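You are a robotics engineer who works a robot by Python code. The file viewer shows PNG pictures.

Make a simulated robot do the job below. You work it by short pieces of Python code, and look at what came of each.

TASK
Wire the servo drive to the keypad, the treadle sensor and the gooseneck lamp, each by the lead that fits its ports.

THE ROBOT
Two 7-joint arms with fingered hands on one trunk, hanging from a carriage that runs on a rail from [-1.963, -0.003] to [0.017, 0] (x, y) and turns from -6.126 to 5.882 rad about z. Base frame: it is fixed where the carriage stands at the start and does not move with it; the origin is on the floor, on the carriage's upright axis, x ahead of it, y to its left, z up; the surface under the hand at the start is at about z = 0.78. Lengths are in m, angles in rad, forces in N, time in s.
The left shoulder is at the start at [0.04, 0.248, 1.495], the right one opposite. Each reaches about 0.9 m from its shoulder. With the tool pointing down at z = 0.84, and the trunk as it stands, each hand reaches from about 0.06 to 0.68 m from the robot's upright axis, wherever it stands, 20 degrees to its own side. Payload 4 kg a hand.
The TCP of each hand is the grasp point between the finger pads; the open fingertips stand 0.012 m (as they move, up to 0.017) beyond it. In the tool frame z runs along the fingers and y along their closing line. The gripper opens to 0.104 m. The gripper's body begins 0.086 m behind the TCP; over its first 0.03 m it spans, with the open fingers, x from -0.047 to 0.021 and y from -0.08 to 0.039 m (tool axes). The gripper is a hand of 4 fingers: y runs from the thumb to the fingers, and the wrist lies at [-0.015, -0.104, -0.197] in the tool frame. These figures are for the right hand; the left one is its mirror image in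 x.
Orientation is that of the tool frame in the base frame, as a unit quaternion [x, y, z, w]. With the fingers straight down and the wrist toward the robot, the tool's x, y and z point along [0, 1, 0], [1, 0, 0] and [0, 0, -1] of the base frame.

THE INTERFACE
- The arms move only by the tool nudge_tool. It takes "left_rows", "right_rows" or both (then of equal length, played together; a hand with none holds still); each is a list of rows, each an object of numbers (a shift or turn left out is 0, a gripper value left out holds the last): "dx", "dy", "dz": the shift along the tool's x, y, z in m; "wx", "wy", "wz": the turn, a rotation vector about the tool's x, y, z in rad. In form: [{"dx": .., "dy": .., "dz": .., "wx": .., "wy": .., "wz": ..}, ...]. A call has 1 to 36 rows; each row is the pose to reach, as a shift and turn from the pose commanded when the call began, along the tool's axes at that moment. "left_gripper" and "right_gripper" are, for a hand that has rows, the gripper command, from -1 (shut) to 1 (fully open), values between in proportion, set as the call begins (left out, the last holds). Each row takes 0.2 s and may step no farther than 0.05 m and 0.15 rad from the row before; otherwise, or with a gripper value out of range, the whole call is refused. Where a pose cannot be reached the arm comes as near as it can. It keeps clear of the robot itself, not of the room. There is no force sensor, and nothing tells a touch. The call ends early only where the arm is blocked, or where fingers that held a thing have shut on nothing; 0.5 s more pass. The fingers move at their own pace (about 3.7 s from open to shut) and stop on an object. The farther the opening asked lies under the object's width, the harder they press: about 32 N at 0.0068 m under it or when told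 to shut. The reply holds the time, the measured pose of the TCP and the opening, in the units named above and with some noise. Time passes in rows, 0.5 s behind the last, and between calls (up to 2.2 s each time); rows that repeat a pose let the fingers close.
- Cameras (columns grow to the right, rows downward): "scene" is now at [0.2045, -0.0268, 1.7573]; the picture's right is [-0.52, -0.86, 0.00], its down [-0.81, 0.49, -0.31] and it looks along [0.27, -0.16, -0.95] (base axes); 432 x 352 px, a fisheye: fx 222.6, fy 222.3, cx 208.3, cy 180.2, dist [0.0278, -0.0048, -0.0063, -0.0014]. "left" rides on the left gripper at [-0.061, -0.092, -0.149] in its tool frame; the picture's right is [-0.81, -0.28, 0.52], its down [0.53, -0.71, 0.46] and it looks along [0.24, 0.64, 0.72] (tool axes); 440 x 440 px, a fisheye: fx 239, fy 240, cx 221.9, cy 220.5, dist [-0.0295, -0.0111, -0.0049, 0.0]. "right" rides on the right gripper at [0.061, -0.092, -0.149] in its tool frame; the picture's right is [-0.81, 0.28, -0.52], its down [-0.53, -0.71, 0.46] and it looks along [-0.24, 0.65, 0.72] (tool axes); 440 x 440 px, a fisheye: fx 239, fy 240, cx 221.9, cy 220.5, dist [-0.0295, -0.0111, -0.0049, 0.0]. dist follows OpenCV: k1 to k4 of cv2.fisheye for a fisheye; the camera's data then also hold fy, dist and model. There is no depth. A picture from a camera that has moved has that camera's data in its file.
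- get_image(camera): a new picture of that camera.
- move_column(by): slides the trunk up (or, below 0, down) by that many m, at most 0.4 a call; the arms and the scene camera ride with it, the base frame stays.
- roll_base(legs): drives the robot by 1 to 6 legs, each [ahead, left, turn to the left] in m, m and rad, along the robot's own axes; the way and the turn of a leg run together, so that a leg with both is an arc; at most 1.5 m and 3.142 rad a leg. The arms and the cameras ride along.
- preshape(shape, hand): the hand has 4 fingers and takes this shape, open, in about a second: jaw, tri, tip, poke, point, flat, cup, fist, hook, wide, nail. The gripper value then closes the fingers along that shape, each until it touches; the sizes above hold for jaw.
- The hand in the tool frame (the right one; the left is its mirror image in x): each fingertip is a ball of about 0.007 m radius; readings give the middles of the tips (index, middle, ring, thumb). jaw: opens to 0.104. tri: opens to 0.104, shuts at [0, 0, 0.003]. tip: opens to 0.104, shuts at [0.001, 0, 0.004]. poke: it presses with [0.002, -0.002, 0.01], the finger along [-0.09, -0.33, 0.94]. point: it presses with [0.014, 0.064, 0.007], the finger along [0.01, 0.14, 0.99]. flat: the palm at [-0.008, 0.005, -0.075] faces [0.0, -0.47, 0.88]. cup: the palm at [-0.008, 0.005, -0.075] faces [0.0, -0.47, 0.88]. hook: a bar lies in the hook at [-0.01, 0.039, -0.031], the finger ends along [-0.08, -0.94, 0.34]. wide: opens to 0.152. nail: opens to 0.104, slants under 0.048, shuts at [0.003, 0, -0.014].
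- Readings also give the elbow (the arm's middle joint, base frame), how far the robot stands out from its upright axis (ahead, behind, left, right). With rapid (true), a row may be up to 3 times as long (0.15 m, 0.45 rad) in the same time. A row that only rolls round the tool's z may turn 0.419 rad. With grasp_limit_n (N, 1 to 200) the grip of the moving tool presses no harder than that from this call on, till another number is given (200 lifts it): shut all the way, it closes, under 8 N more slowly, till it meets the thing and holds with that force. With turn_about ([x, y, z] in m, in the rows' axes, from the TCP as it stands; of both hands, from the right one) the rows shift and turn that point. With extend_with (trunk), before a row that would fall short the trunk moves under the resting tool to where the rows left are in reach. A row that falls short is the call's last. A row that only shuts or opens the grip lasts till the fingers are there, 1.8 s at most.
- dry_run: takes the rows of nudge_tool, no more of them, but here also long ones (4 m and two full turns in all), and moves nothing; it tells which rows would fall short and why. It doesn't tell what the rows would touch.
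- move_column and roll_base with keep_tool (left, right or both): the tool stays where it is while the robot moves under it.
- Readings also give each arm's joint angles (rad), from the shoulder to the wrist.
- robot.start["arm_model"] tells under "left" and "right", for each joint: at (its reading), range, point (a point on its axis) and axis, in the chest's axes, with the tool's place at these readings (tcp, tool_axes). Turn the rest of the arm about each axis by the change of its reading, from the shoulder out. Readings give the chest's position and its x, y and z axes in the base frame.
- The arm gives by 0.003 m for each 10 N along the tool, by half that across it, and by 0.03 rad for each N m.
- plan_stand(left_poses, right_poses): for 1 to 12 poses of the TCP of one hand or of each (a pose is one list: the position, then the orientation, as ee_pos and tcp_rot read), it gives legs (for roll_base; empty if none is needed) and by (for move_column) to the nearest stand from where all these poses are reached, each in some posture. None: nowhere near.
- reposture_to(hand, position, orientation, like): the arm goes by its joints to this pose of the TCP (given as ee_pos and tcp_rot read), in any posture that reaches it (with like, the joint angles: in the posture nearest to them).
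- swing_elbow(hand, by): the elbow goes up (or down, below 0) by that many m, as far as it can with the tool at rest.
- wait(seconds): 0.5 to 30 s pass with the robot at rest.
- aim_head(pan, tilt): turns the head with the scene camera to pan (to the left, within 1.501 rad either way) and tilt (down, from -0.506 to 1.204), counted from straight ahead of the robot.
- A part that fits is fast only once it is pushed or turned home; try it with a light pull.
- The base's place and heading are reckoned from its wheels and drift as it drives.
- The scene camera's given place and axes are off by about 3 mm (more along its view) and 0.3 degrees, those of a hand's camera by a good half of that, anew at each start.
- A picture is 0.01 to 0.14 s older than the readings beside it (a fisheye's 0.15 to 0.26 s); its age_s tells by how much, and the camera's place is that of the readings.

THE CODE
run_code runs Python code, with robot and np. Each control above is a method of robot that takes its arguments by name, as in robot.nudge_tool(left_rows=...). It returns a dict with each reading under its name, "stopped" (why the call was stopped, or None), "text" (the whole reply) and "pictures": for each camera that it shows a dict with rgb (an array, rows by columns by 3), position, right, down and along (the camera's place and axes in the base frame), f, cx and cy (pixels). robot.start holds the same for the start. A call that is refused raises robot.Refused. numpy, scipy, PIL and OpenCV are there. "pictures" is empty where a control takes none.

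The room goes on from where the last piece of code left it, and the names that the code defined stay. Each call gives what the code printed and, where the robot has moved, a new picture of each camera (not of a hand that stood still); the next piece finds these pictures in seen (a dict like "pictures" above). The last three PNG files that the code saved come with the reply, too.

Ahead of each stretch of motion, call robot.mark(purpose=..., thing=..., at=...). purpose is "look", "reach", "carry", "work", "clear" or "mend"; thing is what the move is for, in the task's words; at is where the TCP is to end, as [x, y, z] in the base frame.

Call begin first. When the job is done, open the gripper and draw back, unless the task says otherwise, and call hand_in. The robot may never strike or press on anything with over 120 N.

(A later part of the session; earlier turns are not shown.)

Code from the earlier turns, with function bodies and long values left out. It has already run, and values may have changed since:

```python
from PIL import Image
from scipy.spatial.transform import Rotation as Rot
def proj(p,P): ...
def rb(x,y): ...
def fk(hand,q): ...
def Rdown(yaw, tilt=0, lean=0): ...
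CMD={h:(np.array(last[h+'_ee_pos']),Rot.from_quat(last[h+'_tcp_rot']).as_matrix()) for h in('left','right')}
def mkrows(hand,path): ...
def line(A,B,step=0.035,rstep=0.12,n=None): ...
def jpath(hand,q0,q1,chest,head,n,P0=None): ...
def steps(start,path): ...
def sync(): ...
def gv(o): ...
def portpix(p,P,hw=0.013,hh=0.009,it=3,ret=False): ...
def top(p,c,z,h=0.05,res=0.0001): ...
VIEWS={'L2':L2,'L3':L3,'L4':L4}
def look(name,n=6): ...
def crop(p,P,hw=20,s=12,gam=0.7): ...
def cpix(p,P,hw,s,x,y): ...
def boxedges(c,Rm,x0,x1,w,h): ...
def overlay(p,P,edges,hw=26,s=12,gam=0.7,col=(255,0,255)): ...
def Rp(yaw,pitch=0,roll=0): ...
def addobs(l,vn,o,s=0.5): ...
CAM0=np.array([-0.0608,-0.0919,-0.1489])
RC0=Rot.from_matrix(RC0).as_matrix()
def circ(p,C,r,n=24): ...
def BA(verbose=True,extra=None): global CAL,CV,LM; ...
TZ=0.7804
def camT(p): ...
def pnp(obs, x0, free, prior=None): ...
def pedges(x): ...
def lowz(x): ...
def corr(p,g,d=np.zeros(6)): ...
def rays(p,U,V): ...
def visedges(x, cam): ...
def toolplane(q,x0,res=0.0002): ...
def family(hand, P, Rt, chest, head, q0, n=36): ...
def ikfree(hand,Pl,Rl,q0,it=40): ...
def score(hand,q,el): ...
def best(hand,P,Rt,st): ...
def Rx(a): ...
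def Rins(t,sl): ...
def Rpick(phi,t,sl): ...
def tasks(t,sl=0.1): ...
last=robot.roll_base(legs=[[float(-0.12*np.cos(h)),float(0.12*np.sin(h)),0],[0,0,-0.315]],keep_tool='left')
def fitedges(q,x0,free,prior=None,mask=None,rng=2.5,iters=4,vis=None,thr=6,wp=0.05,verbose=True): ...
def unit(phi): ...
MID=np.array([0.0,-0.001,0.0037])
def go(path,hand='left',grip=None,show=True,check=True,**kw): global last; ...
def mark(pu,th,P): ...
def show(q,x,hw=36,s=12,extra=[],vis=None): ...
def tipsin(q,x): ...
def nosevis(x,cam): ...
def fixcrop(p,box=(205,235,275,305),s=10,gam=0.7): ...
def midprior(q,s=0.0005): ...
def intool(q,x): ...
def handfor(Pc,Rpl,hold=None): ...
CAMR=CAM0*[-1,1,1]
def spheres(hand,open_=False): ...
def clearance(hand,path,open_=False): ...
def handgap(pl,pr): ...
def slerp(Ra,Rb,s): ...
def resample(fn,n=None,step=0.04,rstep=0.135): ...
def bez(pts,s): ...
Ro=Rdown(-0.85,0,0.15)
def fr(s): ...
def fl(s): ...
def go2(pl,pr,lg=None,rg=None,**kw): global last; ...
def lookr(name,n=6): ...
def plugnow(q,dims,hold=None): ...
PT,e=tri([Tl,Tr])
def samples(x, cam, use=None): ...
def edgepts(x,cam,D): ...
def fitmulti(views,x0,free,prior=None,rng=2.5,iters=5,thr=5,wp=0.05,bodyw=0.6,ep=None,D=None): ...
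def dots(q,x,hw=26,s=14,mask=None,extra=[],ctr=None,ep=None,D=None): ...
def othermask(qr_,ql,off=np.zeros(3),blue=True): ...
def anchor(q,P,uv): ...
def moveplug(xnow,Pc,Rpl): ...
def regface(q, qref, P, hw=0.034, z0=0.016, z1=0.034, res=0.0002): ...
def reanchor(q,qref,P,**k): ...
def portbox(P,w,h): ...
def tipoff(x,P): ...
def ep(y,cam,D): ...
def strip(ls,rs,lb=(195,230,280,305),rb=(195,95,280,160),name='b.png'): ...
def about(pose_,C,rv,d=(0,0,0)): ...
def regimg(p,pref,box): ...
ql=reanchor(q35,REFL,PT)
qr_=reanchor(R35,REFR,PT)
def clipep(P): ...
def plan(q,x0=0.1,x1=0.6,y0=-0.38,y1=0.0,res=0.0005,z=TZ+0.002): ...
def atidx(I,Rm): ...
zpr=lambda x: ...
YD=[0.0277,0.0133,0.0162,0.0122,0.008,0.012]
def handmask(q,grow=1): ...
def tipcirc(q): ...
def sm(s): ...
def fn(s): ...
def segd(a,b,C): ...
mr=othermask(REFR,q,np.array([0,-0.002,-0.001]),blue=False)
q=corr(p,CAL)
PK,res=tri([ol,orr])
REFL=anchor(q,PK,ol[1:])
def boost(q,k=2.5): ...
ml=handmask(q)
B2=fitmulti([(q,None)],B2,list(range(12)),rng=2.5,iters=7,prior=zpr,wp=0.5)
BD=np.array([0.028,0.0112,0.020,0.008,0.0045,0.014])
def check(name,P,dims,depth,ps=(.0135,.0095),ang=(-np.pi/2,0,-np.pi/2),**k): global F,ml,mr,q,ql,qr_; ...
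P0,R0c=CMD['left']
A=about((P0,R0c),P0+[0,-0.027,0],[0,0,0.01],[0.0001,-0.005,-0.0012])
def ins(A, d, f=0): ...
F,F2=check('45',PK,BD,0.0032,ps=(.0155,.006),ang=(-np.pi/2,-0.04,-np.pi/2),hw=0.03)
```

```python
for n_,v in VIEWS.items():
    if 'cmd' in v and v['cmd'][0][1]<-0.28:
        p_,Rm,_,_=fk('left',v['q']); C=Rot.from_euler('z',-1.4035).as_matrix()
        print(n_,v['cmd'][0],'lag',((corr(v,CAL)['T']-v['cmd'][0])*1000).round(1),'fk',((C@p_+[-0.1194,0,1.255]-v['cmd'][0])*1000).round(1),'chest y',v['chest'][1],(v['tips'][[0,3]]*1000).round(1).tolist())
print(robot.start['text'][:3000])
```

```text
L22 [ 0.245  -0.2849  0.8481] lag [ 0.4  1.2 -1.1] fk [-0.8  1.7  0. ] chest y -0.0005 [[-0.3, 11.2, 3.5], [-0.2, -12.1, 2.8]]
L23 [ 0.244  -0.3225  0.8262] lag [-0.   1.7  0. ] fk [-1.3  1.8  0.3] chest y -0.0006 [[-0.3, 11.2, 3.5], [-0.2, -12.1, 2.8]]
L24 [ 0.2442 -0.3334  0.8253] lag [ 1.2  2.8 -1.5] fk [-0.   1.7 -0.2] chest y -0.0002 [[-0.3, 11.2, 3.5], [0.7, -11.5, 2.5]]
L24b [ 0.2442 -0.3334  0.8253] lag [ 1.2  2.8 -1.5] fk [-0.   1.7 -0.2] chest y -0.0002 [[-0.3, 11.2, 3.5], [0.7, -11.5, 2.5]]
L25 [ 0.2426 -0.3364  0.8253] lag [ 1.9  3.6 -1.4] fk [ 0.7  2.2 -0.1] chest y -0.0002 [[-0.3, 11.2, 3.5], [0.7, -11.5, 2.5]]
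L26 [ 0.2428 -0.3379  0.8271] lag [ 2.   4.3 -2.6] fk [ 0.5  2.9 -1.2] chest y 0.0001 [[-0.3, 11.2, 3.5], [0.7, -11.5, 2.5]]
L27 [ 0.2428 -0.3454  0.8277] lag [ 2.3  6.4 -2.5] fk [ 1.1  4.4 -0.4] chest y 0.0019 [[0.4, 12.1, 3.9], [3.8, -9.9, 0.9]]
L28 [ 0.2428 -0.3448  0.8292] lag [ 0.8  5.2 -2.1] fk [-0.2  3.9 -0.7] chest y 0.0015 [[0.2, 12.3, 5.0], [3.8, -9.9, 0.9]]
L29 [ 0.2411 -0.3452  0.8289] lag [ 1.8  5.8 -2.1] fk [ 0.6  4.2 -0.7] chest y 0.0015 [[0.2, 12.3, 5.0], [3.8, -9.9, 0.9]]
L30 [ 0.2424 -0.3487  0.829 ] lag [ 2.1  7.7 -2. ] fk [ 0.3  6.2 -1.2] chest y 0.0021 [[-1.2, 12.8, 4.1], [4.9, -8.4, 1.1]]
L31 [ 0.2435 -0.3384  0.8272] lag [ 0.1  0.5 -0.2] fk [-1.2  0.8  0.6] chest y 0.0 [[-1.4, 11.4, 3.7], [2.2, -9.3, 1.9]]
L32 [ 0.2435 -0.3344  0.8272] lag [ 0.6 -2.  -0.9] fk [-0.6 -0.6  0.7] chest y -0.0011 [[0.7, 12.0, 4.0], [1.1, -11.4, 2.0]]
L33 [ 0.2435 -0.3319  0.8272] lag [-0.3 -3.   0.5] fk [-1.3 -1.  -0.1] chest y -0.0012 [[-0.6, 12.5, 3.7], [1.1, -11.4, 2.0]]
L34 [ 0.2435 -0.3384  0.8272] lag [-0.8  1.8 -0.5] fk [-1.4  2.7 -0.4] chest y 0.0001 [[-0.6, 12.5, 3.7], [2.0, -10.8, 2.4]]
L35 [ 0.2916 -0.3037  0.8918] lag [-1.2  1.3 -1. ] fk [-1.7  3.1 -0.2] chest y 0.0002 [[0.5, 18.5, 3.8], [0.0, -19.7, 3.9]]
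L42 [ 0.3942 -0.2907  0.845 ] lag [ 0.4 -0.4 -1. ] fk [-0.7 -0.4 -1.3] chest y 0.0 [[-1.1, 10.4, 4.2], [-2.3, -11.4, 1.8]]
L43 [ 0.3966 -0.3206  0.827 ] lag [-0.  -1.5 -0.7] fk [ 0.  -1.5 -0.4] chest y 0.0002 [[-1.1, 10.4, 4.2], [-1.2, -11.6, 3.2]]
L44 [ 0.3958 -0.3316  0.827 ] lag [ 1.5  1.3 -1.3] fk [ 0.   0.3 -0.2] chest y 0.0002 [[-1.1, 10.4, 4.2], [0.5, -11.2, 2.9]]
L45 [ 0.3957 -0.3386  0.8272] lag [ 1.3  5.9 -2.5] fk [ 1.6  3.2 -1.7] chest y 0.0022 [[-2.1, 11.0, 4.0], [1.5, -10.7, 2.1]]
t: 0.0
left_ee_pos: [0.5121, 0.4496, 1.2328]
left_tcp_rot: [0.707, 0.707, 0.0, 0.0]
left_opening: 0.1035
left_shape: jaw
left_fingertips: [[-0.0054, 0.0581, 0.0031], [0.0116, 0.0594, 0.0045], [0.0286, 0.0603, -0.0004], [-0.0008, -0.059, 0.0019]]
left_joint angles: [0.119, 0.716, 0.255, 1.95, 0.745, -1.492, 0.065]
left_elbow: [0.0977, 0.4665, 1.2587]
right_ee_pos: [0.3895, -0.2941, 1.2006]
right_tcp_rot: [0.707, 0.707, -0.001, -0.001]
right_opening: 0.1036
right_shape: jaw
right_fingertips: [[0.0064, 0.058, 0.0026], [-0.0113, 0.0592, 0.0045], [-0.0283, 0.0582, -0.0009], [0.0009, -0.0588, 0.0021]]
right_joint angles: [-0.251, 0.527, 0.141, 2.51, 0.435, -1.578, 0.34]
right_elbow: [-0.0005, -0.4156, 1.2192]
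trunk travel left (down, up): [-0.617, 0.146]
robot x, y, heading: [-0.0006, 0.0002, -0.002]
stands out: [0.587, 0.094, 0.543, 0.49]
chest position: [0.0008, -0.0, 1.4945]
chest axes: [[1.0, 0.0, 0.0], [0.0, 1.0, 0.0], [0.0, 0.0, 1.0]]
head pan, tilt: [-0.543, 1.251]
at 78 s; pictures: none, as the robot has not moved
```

```python
B0=CMD['left']; C=B0[0]+B0[1]@MID
path=[about(B0,C,np.array([0.02,0,0.2])*s,np.array([-0.0008,-0.005*s,0.0012])*s) for s in(0.34,0.67,1.0)]
print(clearance('left',path))
mark('work','keypad lead (blue), first plug, into the servo drive',path[-1][0])
go(path,grip=-1,grasp_limit_n=22)
F,F2=check('46',PK,BD,0.0035,ps=(.0155,.006),ang=(-np.pi/2,-0.02,-np.pi/2),hw=0.03)
def load(n_):
    v=VIEWS[n_]; p_,Rm,_,_=fk('left',v['q']); C=Rot.from_euler('z',-1.4035).as_matrix()
    print(n_,v['cmd'][0],'lag',((corr(v,CAL)['T']-v['cmd'][0])*1000).round(1),'fk',((C@p_+[-0.1194,0,1.255]-v['cmd'][0])*1000).round(1),'chest y',v['chest'][1],(v['tips'][[0,3]]*1000).round(1).tolist())
load('L46'); print(tipsin(q,F2))
strip(['L44','L45','L46'],['R44','R45','R46'],rb=(180,75,265,140))
```

```text
{'drive': 0.001, 'motor': 0.029, 'table': 0.009}
t 78.9 stopped None pos [ 0.3946 -0.3376  0.826 ] err mm [ 0.3  5.5 -2.5] rot err [ 0.0147 -0.0051 -0.0026] open 0.0064 
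 q [-0.195, 0.271, 0.693, 1.648, 1.138, -1.527, 1.696] elbow [0.2315, 0.0559, 0.9482] chest [-0.1194, 0.0019, 1.2548] tips [-0.0008, 0.0108, 0.0038] [0.0019, -0.0107, 0.0018]
L46 cam in tool [-0.063  -0.0907 -0.1498]
label match 0.853
label match 0.915
n [21, 39] cost 24.2 [ 0.3919 -0.3346  0.8253 -1.5708 -0.02   -1.5708  0.028   0.0112  0.02
  0.008   0.0045  0.014 ] sd [0.0002 0.0004 0.0002]
n [27, 41] cost 14.1 [ 0.3922 -0.3337  0.8253 -1.5223 -0.0429 -1.5168  0.028   0.0112  0.02
  0.008   0.0045  0.014 ] sd [0.0002 0.0003 0.0001 0.016  0.0154 0.024 ]
tip-port mm [-1.86 -3.44 -0.24] [-0.46 -2.51  0.31] angles [ 0.049 -0.043  0.054] TCP by label [ 0.8  5.4 -2.1]
L46 [ 0.3943 -0.3431  0.8285] lag [ 1.8  5.  -3. ] fk [ 1.   2.7 -1.5] chest y 0.0019 [[-0.8, 10.8, 3.8], [1.9, -10.7, 1.8]]
[[  6.682   11.3567   2.3591]
 [  5.8001 -10.3264   0.7459]]
at 79 s; pictures: scene, left, a.png, b.png
```

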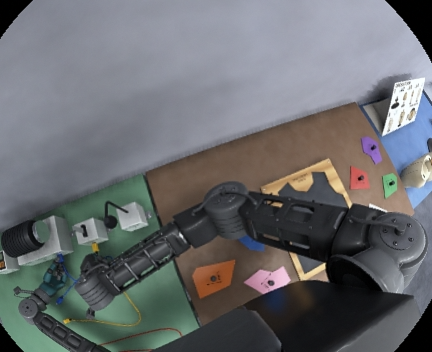

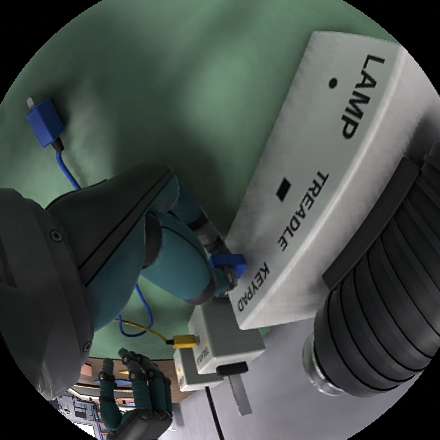

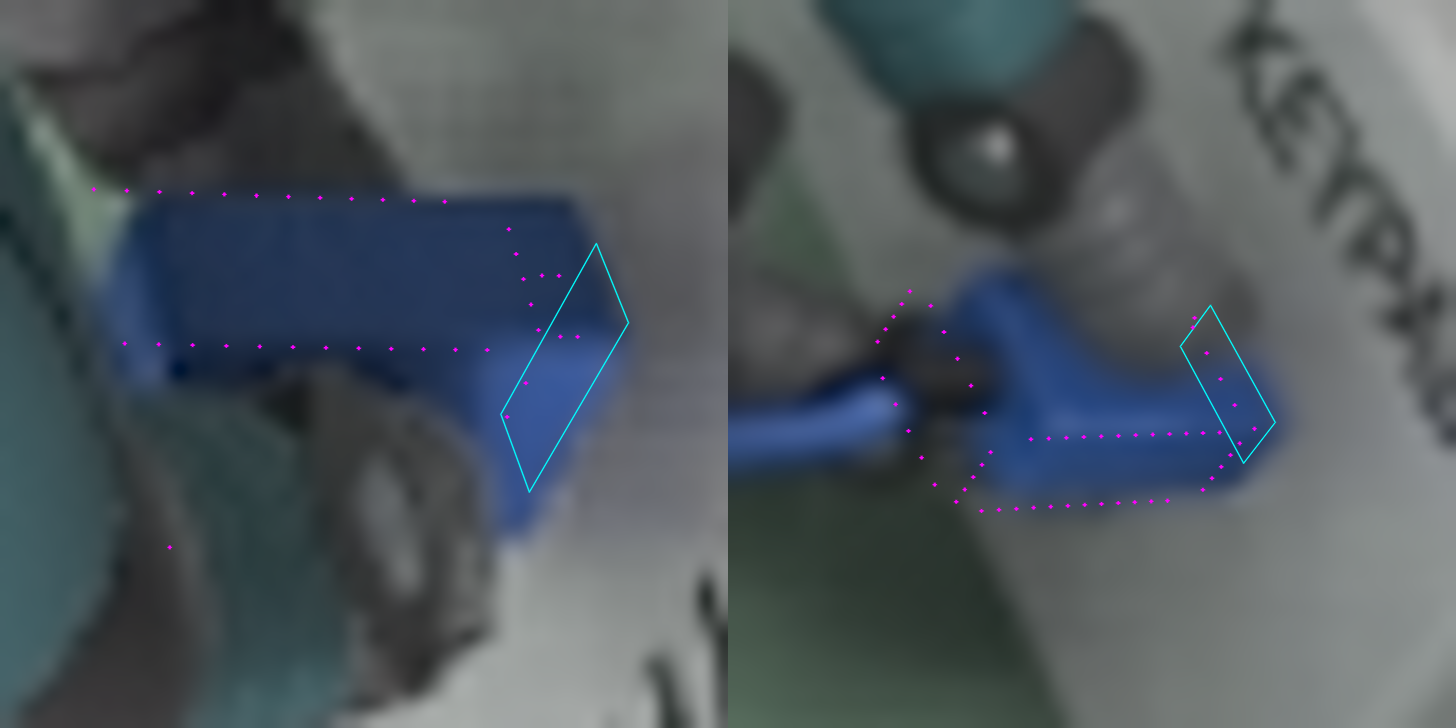

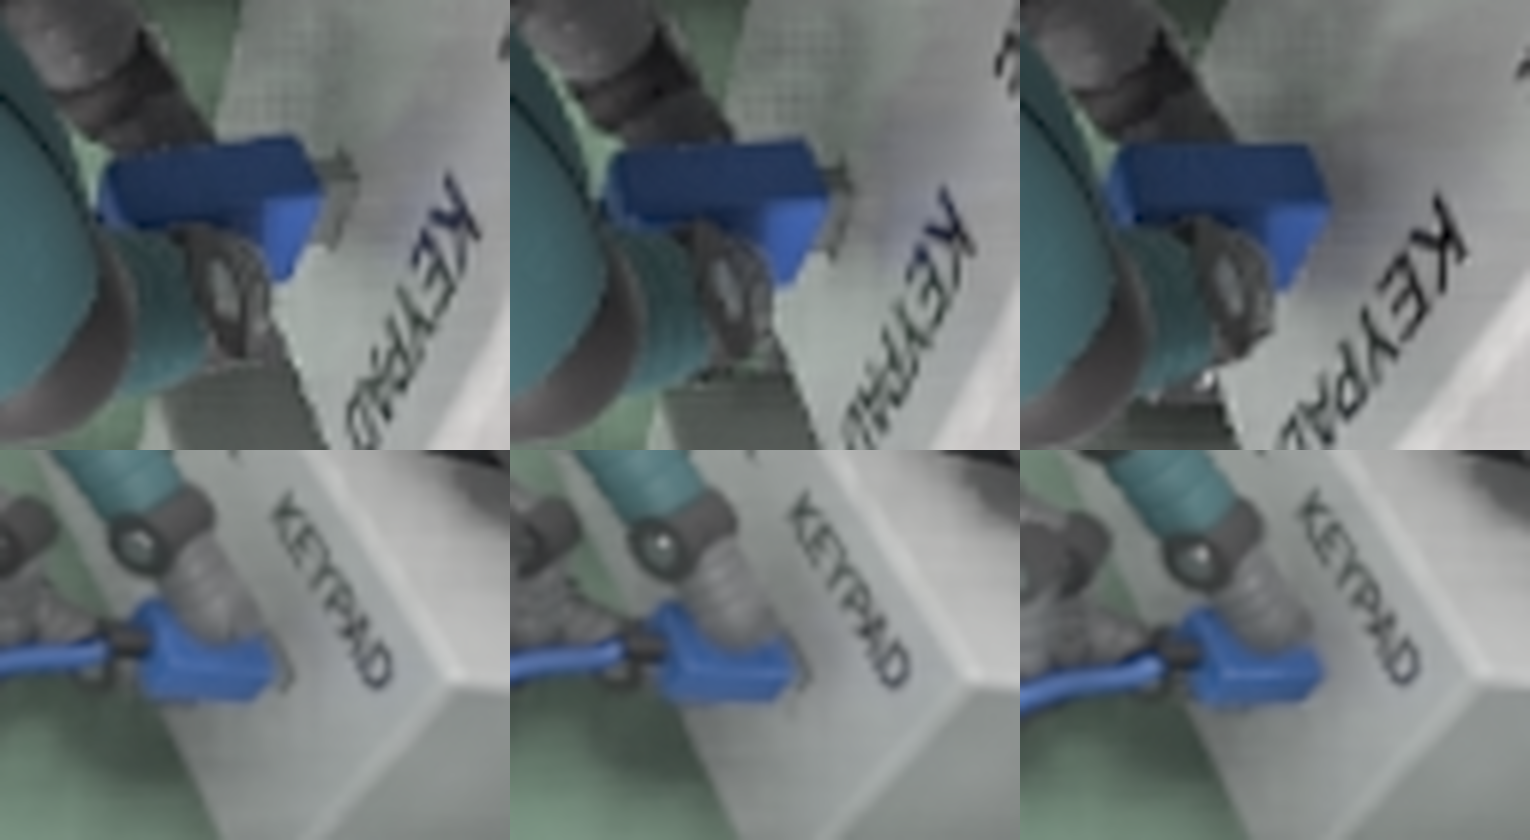

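```python
F,F2=check('46',PK,BD,0.0078,ps=(.0155,.006),ang=(-np.pi/2+0.04,-0.03,-np.pi/2),hw=0.03)
F3=fitmulti([(ql,ml),(qr_,mr)],F2,list(range(6)),wp=0.7,ep=clipep(PK-[0,0.003,0]),rng=2,D=samples(F2,None)[samples(F2,None)[:,0]==0])
print(tipoff(F3,PK),tipsin(q,F3))
```

```text
L46 cam in tool [-0.063  -0.0907 -0.1498]
label match 0.853
label match 0.916
n [27, 37] cost 15.7 [ 0.3922 -0.3388  0.8255 -1.5308 -0.03   -1.5708  0.028   0.0112  0.02
  0.008   0.0045  0.014 ] sd [0.0001 0.0002 0.0001]
n [28, 38] cost 10.4 [ 0.3927 -0.3391  0.8255 -1.4708 -0.0383 -1.5195  0.028   0.0112  0.02
  0.008   0.0045  0.014 ] sd [0.0002 0.0003 0.0001 0.0161 0.0186 0.0226]
tip-port mm [-0.62 -7.58  0.17] [ 1.16 -7.78  0.42] angles [ 0.1   -0.038  0.051] TCP by label [ 0.8  5.4 -2.1]
n [37, 45] cost 11.7 [ 0.3927 -0.339   0.8255 -1.4717 -0.0341 -1.5162  0.028   0.0112  0.02
  0.008   0.0045  0.014 ] sd [0.0002 0.0001 0.0001 0.0135 0.0153 0.0187]
[ 1.14 -7.71  0.34] [[  1.6139  11.3278   2.0238]
 [  0.4034 -10.3472   0.5174]]
at 79 s; pictures: a.png
```

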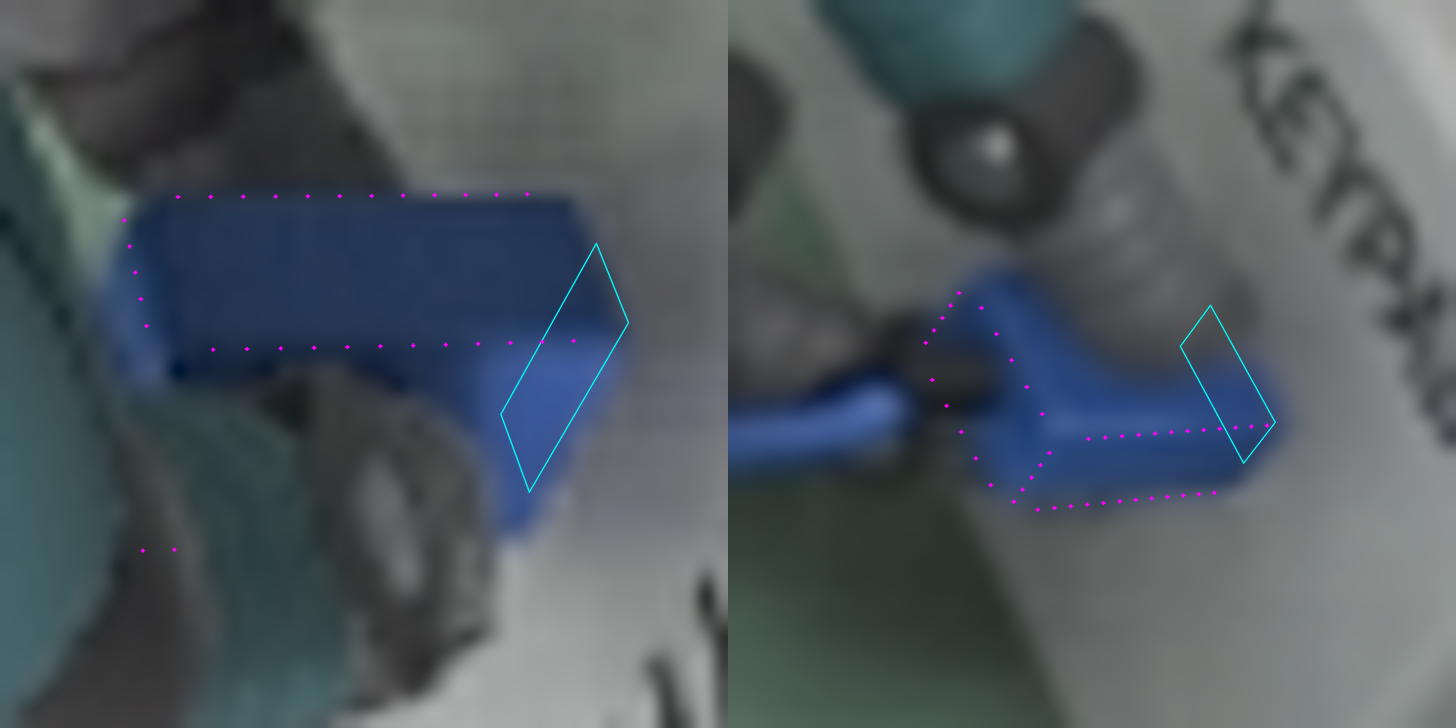

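```python
B1=CMD['left']; C=B1[0]+B1[1]@MID
B2_=about(B1,C,[0,0,-0.08],[0.001,-0.001,0])
mark('work','keypad lead (blue), first plug, into the servo drive',B2_[0])
U=about(B2_,B2_[0]+B2_[1]@MID,[-0.035,0,0],[0.0013,0.009,-0.002])
Pull=(U[0]+[0,0.003,0],U[1])
go([B2_,B2_]+line(B2_,U,n=2)+[Pull])
F,F2=check('47',PK,BD,0.0078,ps=(.0155,.006),hw=0.03); load('L47')
strip(['L45','L46','L47'],['R45','R46','R47'],rb=(180,75,265,140))
```

```text
t 80.2 stopped None pos [ 0.396  -0.3355  0.8257] err mm [-0.9 -3.2 -0.7] rot err [ 0.0057 -0.0009 -0.0024] open 0.0063 
 q [-0.187, 0.298, 0.696, 1.59, 1.194, -1.555, 1.593] elbow [0.2362, 0.055, 0.9517] chest [-0.1195, -0.0005, 1.2551] tips [-0.0008, 0.0108, 0.0038] [-0.0004, -0.0102, 0.0021]
L47 cam in tool [-0.0594 -0.091  -0.1485]
label match 0.873
label match 0.913
n [21, 43] cost 27.9 [ 0.3926 -0.3379  0.8251 -1.5708  0.     -1.5708  0.028   0.0112  0.02
  0.008   0.0045  0.014 ] sd [0.0002 0.0002 0.0002]
n [24, 39] cost 20.6 [ 0.3932 -0.3392  0.825  -1.4675 -0.0653 -1.4971  0.028   0.0112  0.02
  0.008   0.0045  0.014 ] sd [0.0002 0.0002 0.0002 0.0174 0.0185 0.0253]
tip-port mm [-1.12 -6.69 -0.79] [ 1.75 -7.87  0.52] angles [ 0.103 -0.065  0.074] TCP by label [-1.  -5.  -0.6]
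L47 [ 0.3969 -0.3323  0.8264] lag [-1.8 -2.8 -1.4] fk [-1.3 -2.  -1.1] chest y -0.0005 [[-0.8, 10.8, 3.8], [-0.4, -10.2, 2.1]]
at 80 s; pictures: scene, right, left, a.png, b.png
```

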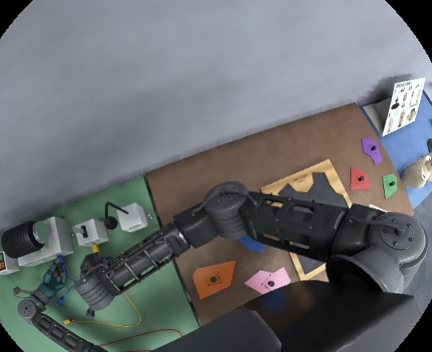

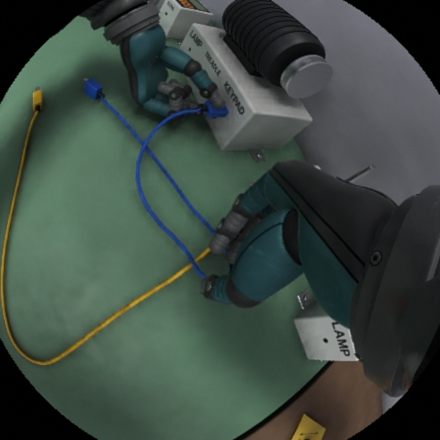

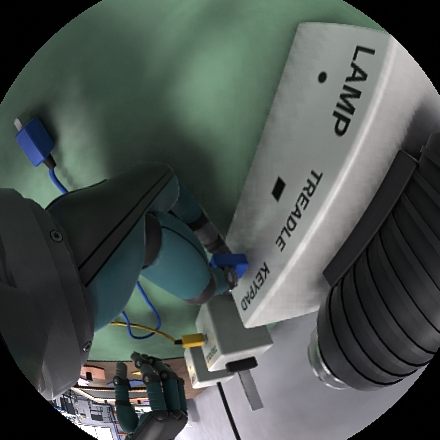

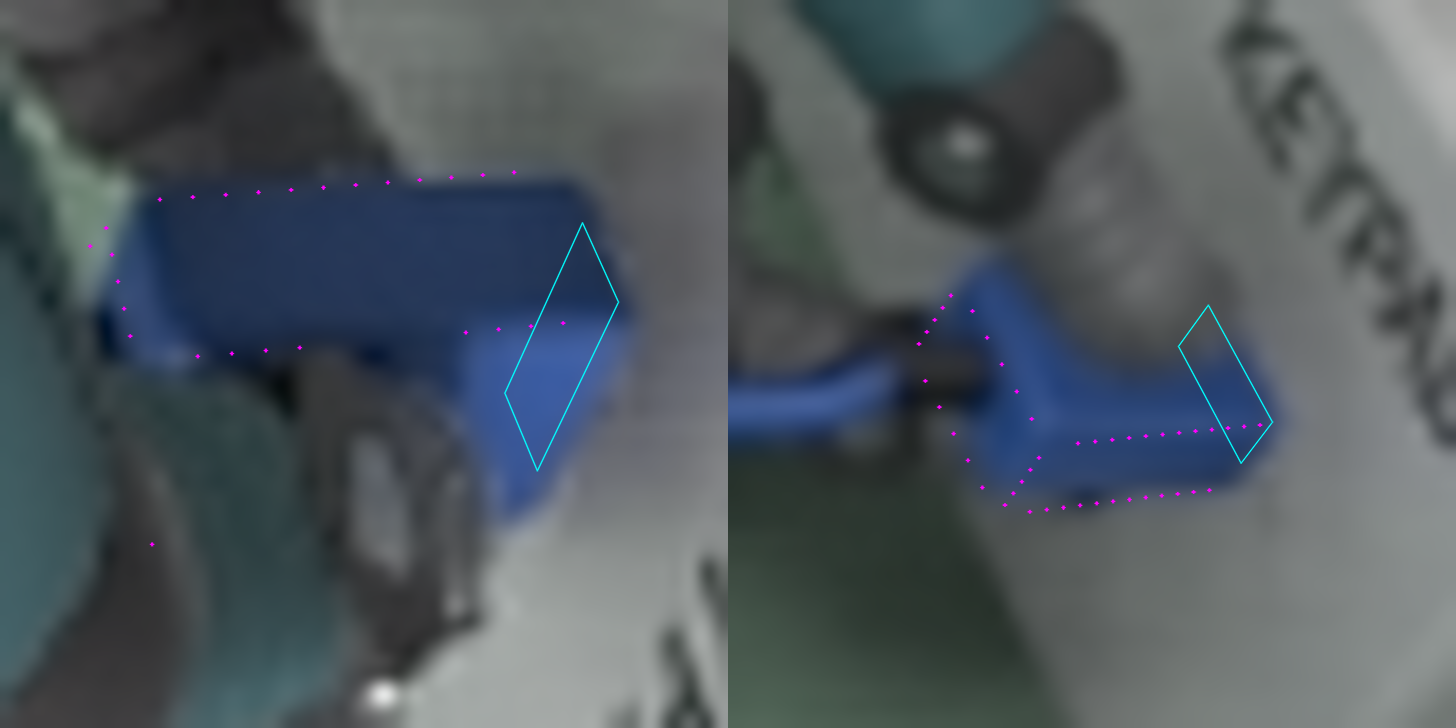

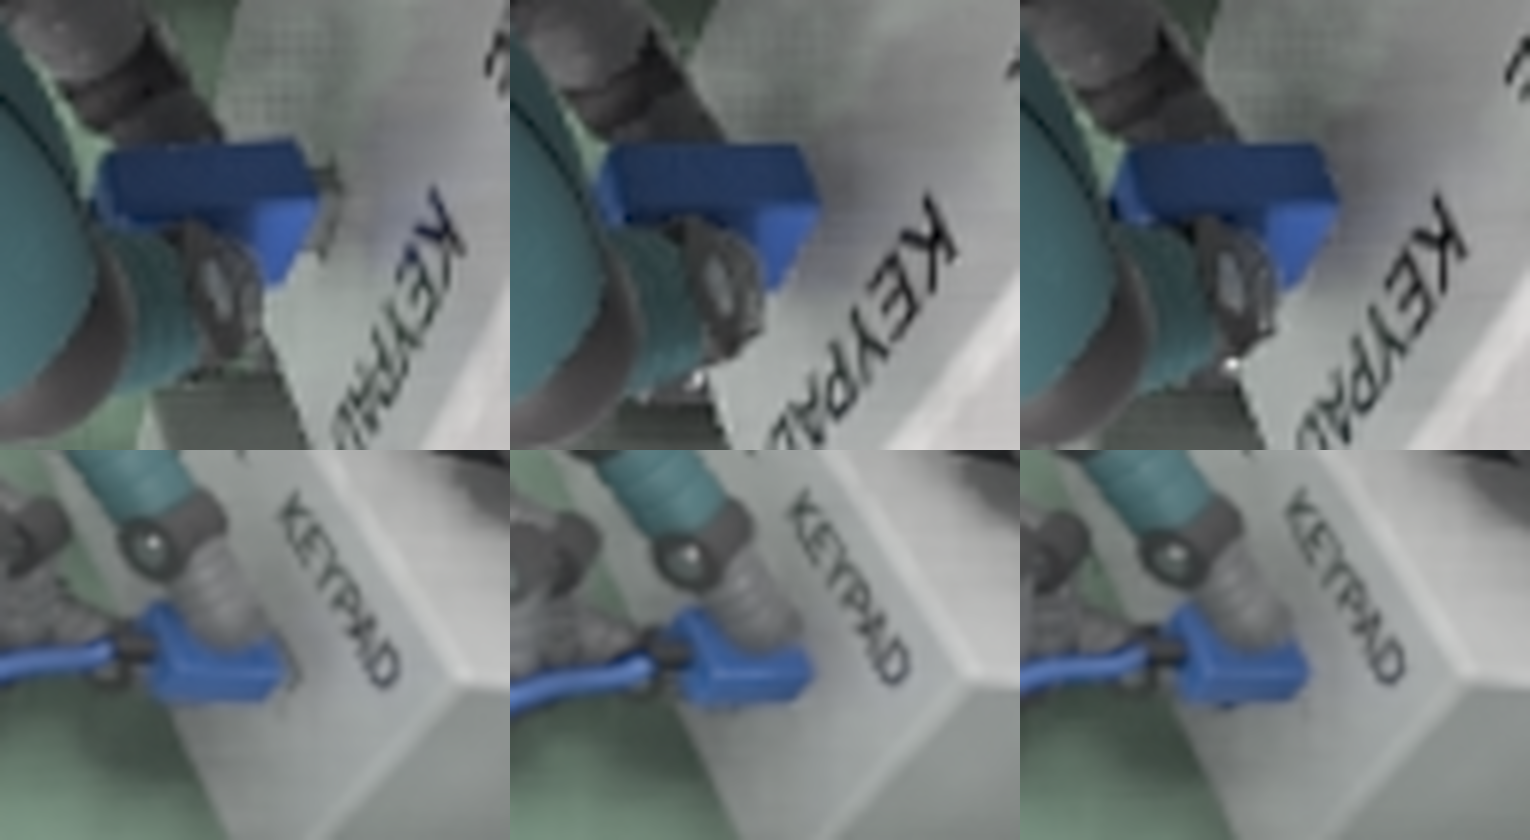

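```python
st=(-0.119,-1.405,1.255)
D0=samples(F2,None); D0=D0[D0[:,0]==0]
x=np.r_[PK+[0,0.0135,0],-np.pi/2,0,-np.pi/2,BD]
F3=fitmulti([(ql,ml),(qr_,mr)],x,list(range(6)),wp=0.7,rng=2.5,D=D0); print(tipoff(F3,PK))
# right hand top grasp at the treadle
for t in(0.7,0.9,1.05):
    Rr=Rdown(0,-t,0); Pr=PT+[0,0.021,0]-Rr@MID
    print('A',t,clearance('right',[(Pr,Rr),(Pr+[0,-0.008,0],Rr)]),best('right',Pr,Rr,st),Pr+Rr@np.array([-0.015,-0.104,-0.197]),Pr+Rr@CAMR)
def Rrev(phi,t,sl): return Rdown(phi-np.pi/2,t,0)@Rx(-sl)
for t in(0.7,0.85,1.0):
    Rv=Rrev(0.56,t,0.1); Pv=np.r_[B2[:2],TZ+0.011]-Rv@MID
    print('pick',t,clearance('left',[(Pv,Rv)]),best('left',Pv,Rv,st),Pv+Rv@CAM0)
    hold=(Rv.T@(np.r_[B2[:2],TZ+0.01]-Pv),Rv.T@Rp(0.56))
    for d in(0.06,0.005):
        Hk=handfor(K+[0,d,0],Rp(-np.pi/2,0,np.pi/2),hold)
        print('  ins',clearance('left',[Hk]),best('left',*Hk,st),Hk[0]+Hk[1]@CAM0)
# how the reversed hold would look in the left camera
Rv=Rrev(0.56,0.85,0.1); Pv=np.r_[B2[:2],TZ+0.011]-Rv@MID; hold=(Rv.T@(np.r_[B2[:2],TZ+0.01]-Pv),Rv.T@Rp(0.56))
q42=corr(VIEWS['L42'],CAL); xs=plugnow(q42,BD,hold); Rs=Rp(*xs[3:6])
def inplug(x,v): return x[:3]+Rp(*x[3:6])@np.array(v)
ex=[]
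for (cx_,w_,h_) in((0,.0155,.006),(0.025,0.055,0.012)):
    V=[inplug(xs,[0.027,cx_+b*h_/2,a*w_/2]) for a,b in((1,1),(1,-1),(-1,-1),(-1,1),(1,1))]; ex+=list(zip(V,V[1:]))
Image.fromarray(dots(q42,xs,hw=58,s=8,extra=ex)).save('a.png')
```

```text
n [32, 49] cost 17.6 [ 0.3934 -0.3397  0.825  -1.5248 -0.083  -1.5053  0.028   0.0112  0.02
  0.008   0.0045  0.014 ] sd [0.0002 0.0001 0.0002 0.0163 0.0164 0.0214]
[ 0.72 -8.41  0.84]
A 0.7 {'head': 0.048, 'treadle': 0.004, 'lever': 0.023, 'table': 0.038} (np.float64(-0.05636165070454896), array([ 0.6507, -0.2564, -1.5456,  1.2979, -0.1246, -1.0209,  0.1211]), array([-0.2162, -0.2454,  1.0119])) [ 0.1356 -0.2154  0.9883] [ 0.1477 -0.1884  0.9027]
A 0.9 {'treadle': 0.004, 'lever': 0.033, 'table': 0.038} (np.float64(-0.07482340567331142), array([ 0.565 , -0.2748, -1.5737,  1.2602, -0.4086, -1.0295,  0.136 ]), array([-0.2145, -0.2214,  0.9982])) [ 0.1356 -0.1853  0.9617] [ 0.1477 -0.1759  0.8724]
A 1.05 {'treadle': 0.004, 'lever': 0.035, 'table': 0.038} (np.float64(-0.09128970623079019), array([ 0.4891, -0.2913, -1.5771,  1.2058, -0.6375, -1.0173,  0.1473]), array([-0.213 , -0.1999,  0.9883])) [ 0.1356 -0.1666  0.938 ] [ 0.1477 -0.1706  0.8484]
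pick 0.7 {'table': 0.004} (np.float64(0.4171013160605095), array([-0.3231,  1.5087, -0.6996,  2.0962, -0.124 , -1.3398,  1.4807]), array([0.4523, 0.0452, 1.2098])) [ 0.3058 -0.1783  0.8614]
Traceback (most recent call last):
  File "code100", line 15, in <module>
    Hk=handfor(K+[0,d,0],Rp(-np.pi/2,0,np.pi/2),hold)
               ^
NameError: name 'K' is not defined
at 80 s; pictures: none, as the robot has not moved
```

```python
KP=np.array([0.718,-0.3535,0.8255])
for t in(0.7,0.85,1.0):
    Rv=Rrev(0.56,t,0.1); Pv=np.r_[B2[:2],TZ+0.011]-Rv@MID
    print('pick',t,clearance('left',[(Pv,Rv)]),best('left',Pv,Rv,st),Pv+Rv@CAM0)
    hold=(Rv.T@(np.r_[B2[:2],TZ+0.01]-Pv),Rv.T@Rp(0.56))
    for d in(0.06,0.005):
        Hk=handfor(KP+[0,d,0],Rp(-np.pi/2,0,np.pi/2),hold)
        print('  ins',clearance('left',[Hk]),best('left',*Hk,st),Hk[0]+Hk[1]@CAM0)
        print('     ',best('left',*Hk,(-0.119,-1.405,1.2)),best('left',*Hk,(-0.05,-1.405,1.255)))
print(Hk)
Rv=Rrev(0.56,0.85,0.1); Pv=np.r_[B2[:2],TZ+0.011]-Rv@MID; hold=(Rv.T@(np.r_[B2[:2],TZ+0.01]-Pv),Rv.T@Rp(0.56))
q42=corr(VIEWS['L42'],CAL); xs=plugnow(q42,BD,hold); Rs=Rp(*xs[3:6])
def inplug(x,v): return x[:3]+Rp(*x[3:6])@np.array(v)
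ex=[]
for (cx_,w_,h_) in((0,.0155,.006),(0.025,0.055,0.012)):
    V=[inplug(xs,[0.027,cx_+b*h_/2,a*w_/2]) for a,b in((1,1),(1,-1),(-1,-1),(-1,1),(1,1))]; ex+=list(zip(V,V[1:]))
Image.fromarray(dots(q42,xs,hw=58,s=8,extra=ex)).save('a.png')
```

```text
pick 0.7 {'table': 0.004} (np.float64(0.4171013160605095), array([-0.3231,  1.5087, -0.6996,  2.0962, -0.124 , -1.3398,  1.4807]), array([0.4523, 0.0452, 1.2098])) [ 0.3058 -0.1783  0.8614]
  ins {'table': 0.007} (np.float64(0.39658884049577336), array([ 1.243 ,  0.227 ,  2.169 ,  1.3883, -0.288 , -0.8687,  1.4232]), array([ 0.2764, -0.2667,  1.1387])) [ 0.647  -0.155   0.9312]
      (np.float64(0.4199014873297518), array([ 1.4049,  0.2199,  2.1442,  1.5278, -0.4062, -0.9133,  1.407 ]), array([ 0.2773, -0.2825,  1.1322])) (np.float64(0.42220236081458395), array([-0.4149,  0.5875,  0.4557,  1.6334,  0.286 , -0.7315,  3.7034]), array([0.3767, 0.1126, 1.0037]))
  ins {'drive': 0.043, 'keypad': -0.003, 'table': 0.007} (np.float64(0.3849692297155845), array([ 1.2347,  0.185 ,  2.1233,  1.2773, -0.3249, -0.7449,  1.534 ]), array([ 0.2647, -0.2716,  1.1362])) [ 0.647  -0.21    0.9312]
      (np.float64(0.39617217275850214), array([ 1.4439,  0.2005,  2.1695,  1.4224, -0.4584, -0.7703,  1.449 ]), array([ 0.2716, -0.2877,  1.1432])) (np.float64(0.4616960235773142), array([-0.2376,  0.6143,  0.3385,  1.5306,  0.2247, -0.7689,  3.7429]), array([0.3888, 0.0662, 0.9963]))
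pick 0.85 {'table': 0.004} (np.float64(0.4568125719169731), array([-0.0181,  1.4193, -0.9961,  2.0565, -0.163 , -1.4932,  1.3517]), array([0.4475, 0.0386, 1.1803])) [ 0.2982 -0.183   0.8399]
  ins {'table': 0.007} (np.float64(0.44654362980306567), array([ 1.143 ,  0.2465,  2.0893,  1.3486, -0.2704, -1.0295,  1.4256]), array([ 0.2813, -0.2514,  1.1133])) [ 0.6685 -0.1461  0.9312]
      (np.float64(0.4457302394649578), array([ 1.3617,  0.2733,  2.1199,  1.4899, -0.4354, -1.0627,  1.3421]), array([ 0.2925, -0.2712,  1.1209])) (np.float64(0.2920791284755995), array([ 1.2361,  0.0921,  2.1711,  1.6071, -0.2113, -1.0828,  1.2959]), array([ 0.3048, -0.2826,  1.1332]))
  ins {'keypad': -0.003, 'table': 0.007} (np.float64(0.436501091297034), array([ 1.1989,  0.2365,  2.1061,  1.2475, -0.3357, -0.8932,  1.4546]), array([ 0.2794, -0.2602,  1.128 ])) [ 0.6685 -0.2011  0.9312]
      (np.float64(0.4187423493820675), array([ 1.355 ,  0.2187,  2.089 ,  1.3945, -0.452 , -0.9488,  1.4426]), array([ 0.2772, -0.2789,  1.1185])) (np.float64(0.2912097333494115), array([ 0.1514,  0.0912,  0.9288,  1.5148,  0.2855, -0.9238,  2.6559]), array([ 0.2658, -0.0552,  0.9406]))
pick 1.0 {'table': 0.004} (np.float64(0.513824870938572), array([-0.6119,  0.3673,  0.1438,  1.9994, -0.8072, -1.1335,  0.4006]), array([0.2271, 0.1675, 0.991 ])) [ 0.2935 -0.186   0.8174]
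  ins {'table': 0.007} (np.float64(0.49730933975611125), array([ 1.0924,  0.3092,  2.0683,  1.2824, -0.2853, -1.1582,  1.3631]), array([ 0.2982, -0.2347,  1.1035])) [ 0.691  -0.1405  0.9312]
      (np.float64(0.501465632114541), array([ 1.2504,  0.3015,  2.042 ,  1.4272, -0.4103, -1.2241,  1.3451]), array([ 0.2998, -0.2563,  1.0917])) (np.float64(0.35275077074702504), array([ 1.195 ,  0.1528,  2.15  ,  1.5592, -0.2567, -1.2186,  1.2302]), array([ 0.3228, -0.2707,  1.1231]))
  ins {'keypad': -0.003, 'table': 0.007} (np.float64(0.48112186315133654), array([ 1.1543,  0.2974,  2.0845,  1.1882, -0.3532, -1.0262,  1.391 ]), array([ 0.2961, -0.2453,  1.1189])) [ 0.691  -0.1955  0.9312]
      (np.float64(0.4788464934774848), array([ 1.3116,  0.2788,  2.0639,  1.3394, -0.4715, -1.0888,  1.3773]), array([ 0.2942, -0.266 ,  1.1079])) (np.float64(0.3324156193917232), array([ 1.2599,  0.1324,  2.1658,  1.4751, -0.3076, -1.081 ,  1.2478]), array([ 0.3177, -0.2809,  1.1412]))
(array([ 0.715 , -0.3453,  0.8249]), array([[-0.8415, -0.0539,  0.5376],
       [-0.5403,  0.084 , -0.8373],
       [ 0.    , -0.995 , -0.0998]]))
at 80 s; pictures: a.png
```

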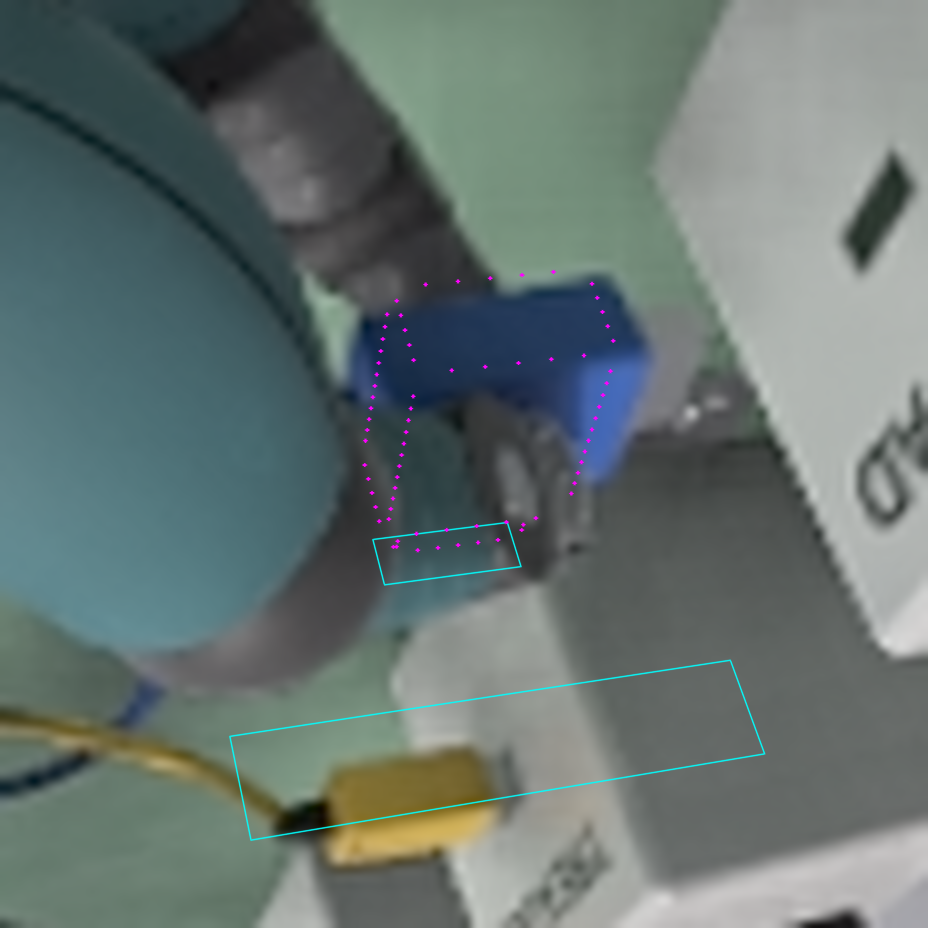

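```python
def camat(Hp):
    P,Rm=Hp; v=dict(q); Rc=Rm@Rot.from_rotvec(CAL[3:6]).as_matrix()@RC0
    v.update(position=P+Rm@(CAM0+CAL[:3]),right=Rc[:,0],down=Rc[:,1],along=Rc[:,2]); return v
P0,R0c=CMD['left']
U=(P0+[0,-0.003,0],R0c)
for d,rv in(([0.028,0.012,0.035],[0,0,0]),([0.015,0.02,0.05],[0,0,0]),([0.015,0.02,0.05],[0,-0.3,0]),([0.02,0.03,0.045],[0,0,0.3])):
    Ho=(U[0]+d,Rot.from_rotvec(rv).as_matrix()@R0c); v=camat(Ho); print(v['position'],proj(v,PT+[0,0.01,0]),np.linalg.norm(v['position']-PT),clearance('left',[Ho]))
# yellow plug at the treadle from the views of now
q42=corr(VIEWS['L42'],CAL); q42['position']=REFL['position']
x=np.r_[PT+[0,0.0188,0],-np.pi/2,0,-np.pi/2,YD]
YT=fitmulti([(q42,None)],x,[1,2,4],ep=clipep(PT),rng=3); print(tipoff(YT,PT))
Image.fromarray(dots(q42,YT,hw=26,s=14,extra=portbox(PT,.0135,.0095),ep=clipep(PT))).save('a.png')
RA=Rdown(0,-0.9,0); PA=PT+[0,0.022,0]-RA@MID
pre=(PA+[0,0.018,0.032],RA)
pr=resample(lambda s:(bez([CMD['right'][0],CMD['right'][0]+[0.005,-0.015,0.03],pre[0]],s),slerp(Ro,RA,s)),step=0.02,rstep=0.135)
print(len(pr),clearance('right',pr),clearance('right',[pre],True))
print(robot.dry_run(right_rows=mkrows('right',pr+[(PA,RA),(PA+[0,-0.02,0],RA)]))['text'])
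```

```text
[ 0.5608 -0.2526  0.9675] [199.5999 323.4837] 0.36658804268363726 {'drive': 0.022, 'motor': 0.044, 'table': 0.042}
[ 0.5478 -0.2446  0.9825] [203.7438 310.4219] 0.36381607897170176 {'drive': 0.03}
[ 0.5104 -0.2446  1.0179] [212.3349 344.0954] 0.35074931404985543 {'drive': 0.03}
[ 0.5259 -0.1976  0.9775] [174.7521 319.1105] 0.3608911996494565 {'drive': 0.04}
n [60] cost 14.4 [ 0.2386 -0.3328  0.8264 -1.5708  0.0332 -1.5708  0.0277  0.0133  0.0162
  0.0122  0.008   0.012 ] sd [0.0002 0.0001 0.0122]
[ 0.   -4.61  0.33]
10 {'treadle': 0.031, 'lever': 0.044} {'treadle': 0.034}
every row is in reach
right fingertips at the last pose, as now bent (base frame): [[0.257, -0.348, 0.821], [0.257, -0.359, 0.834], [0.258, -0.365, 0.849], [0.222, -0.351, 0.826]]
at 80 s; pictures: scene, a.png
```

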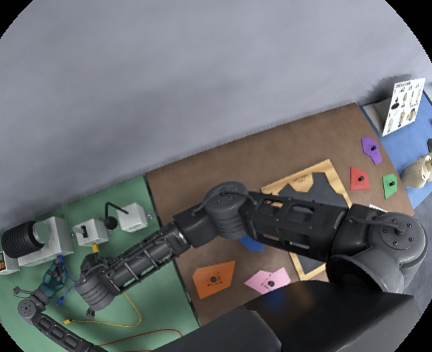

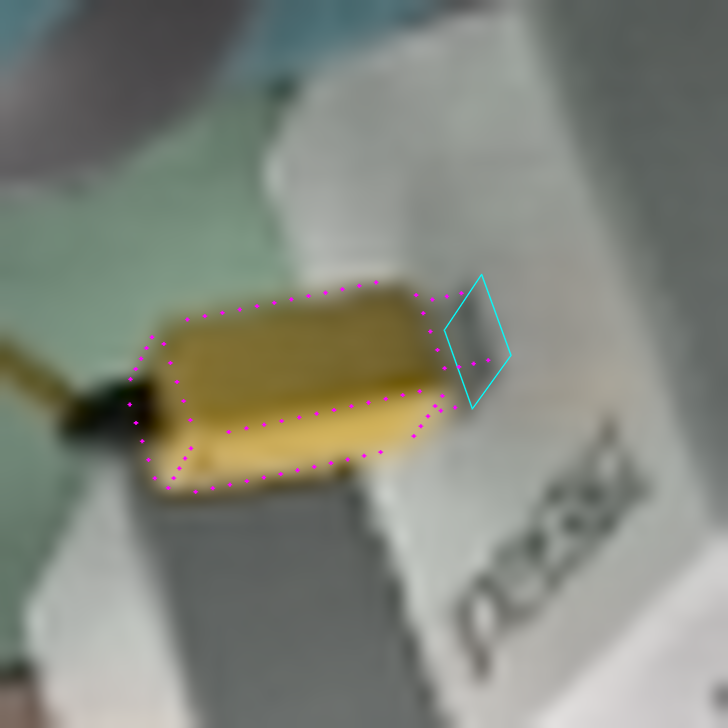

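```python
Ho=(U[0]+[0.032,0.018,0.03],Rot.from_rotvec([0,-0.2,0]).as_matrix()@R0c)
pl=[U,U,U]+[(bez([U[0],U[0]+[0.032,0.012,-0.002],U[0]+[0.036,0.016,0.0],Ho[0]],s),slerp(R0c,Ho[1],sm((s-0.3)/0.7))) for s in np.arange(1,8)/7]
print([ (a[0]-U[0]).round(3) for a in pl],clearance('left',pl),handgap(pl,pr))
mark('clear','keypad lead (blue), first plug',Ho[0])
go2(pl,pr,lg=gv(0.024))
mark('mend','treadle lead (yellow), plug at the treadle sensor',PA)
last=robot.preshape(shape='tip',hand='right'); print(last['right_fingertips'],last['right_ee_pos'])
p=look('L48'); q=corr(p,CAL); r=lookr('R48')
x=np.r_[PT+[0,0.0188,0],-np.pi/2,0,-np.pi/2,YD]
Image.fromarray(np.hstack([dots(q,x,hw=40,s=10,extra=portbox(PT,.0135,.0095),ep=clipep(PT)),dots(r,x,hw=40,s=10,extra=portbox(PT,.0135,.0095),ep=clipep(PT))])).save('a.png')
```

```text
[array([0., 0., 0.]), array([0., 0., 0.]), array([0., 0., 0.]), array([ 0.012,  0.005, -0.001]), array([ 0.021,  0.008, -0.   ]), array([0.027, 0.011, 0.002]), array([0.031, 0.014, 0.005]), array([0.033, 0.016, 0.011]), array([0.033, 0.017, 0.019]), array([0.032, 0.018, 0.03 ])] {'drive': 0.009, 'motor': 0.037, 'table': 0.007} 0.14
t 82.7 None [] [-0.1193, -0.0003, 1.2545]
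left [ 0.4277 -0.3189  0.8556] [-1.2 -1.6 -0.8] [ 0.001  -0.0027  0.001 ] 0.0248 [-0.243, 0.342, 0.745, 1.716, 1.131, -1.527, 1.573] [0.2502, 0.0749, 0.958]
right [ 0.2379 -0.3115  0.8595] [-1.7 -0.2  0. ] [-0.0026  0.0031  0.0032] 0.0201 [0.738, -0.286, -1.714, 1.368, -0.248, -1.175, 0.243] [-0.2049, -0.2564, 1.0263]
[[-0.0007, 0.0582, 0.0018], [-0.0087, -0.0029, -0.0452], [-0.0254, -0.0059, -0.0512], [0.0002, -0.0589, 0.0018]] [0.238, -0.3114, 0.8598]
L48 cam in tool [-0.0616 -0.0902 -0.1497]
at 89 s; pictures: scene, right, left, a.png
```

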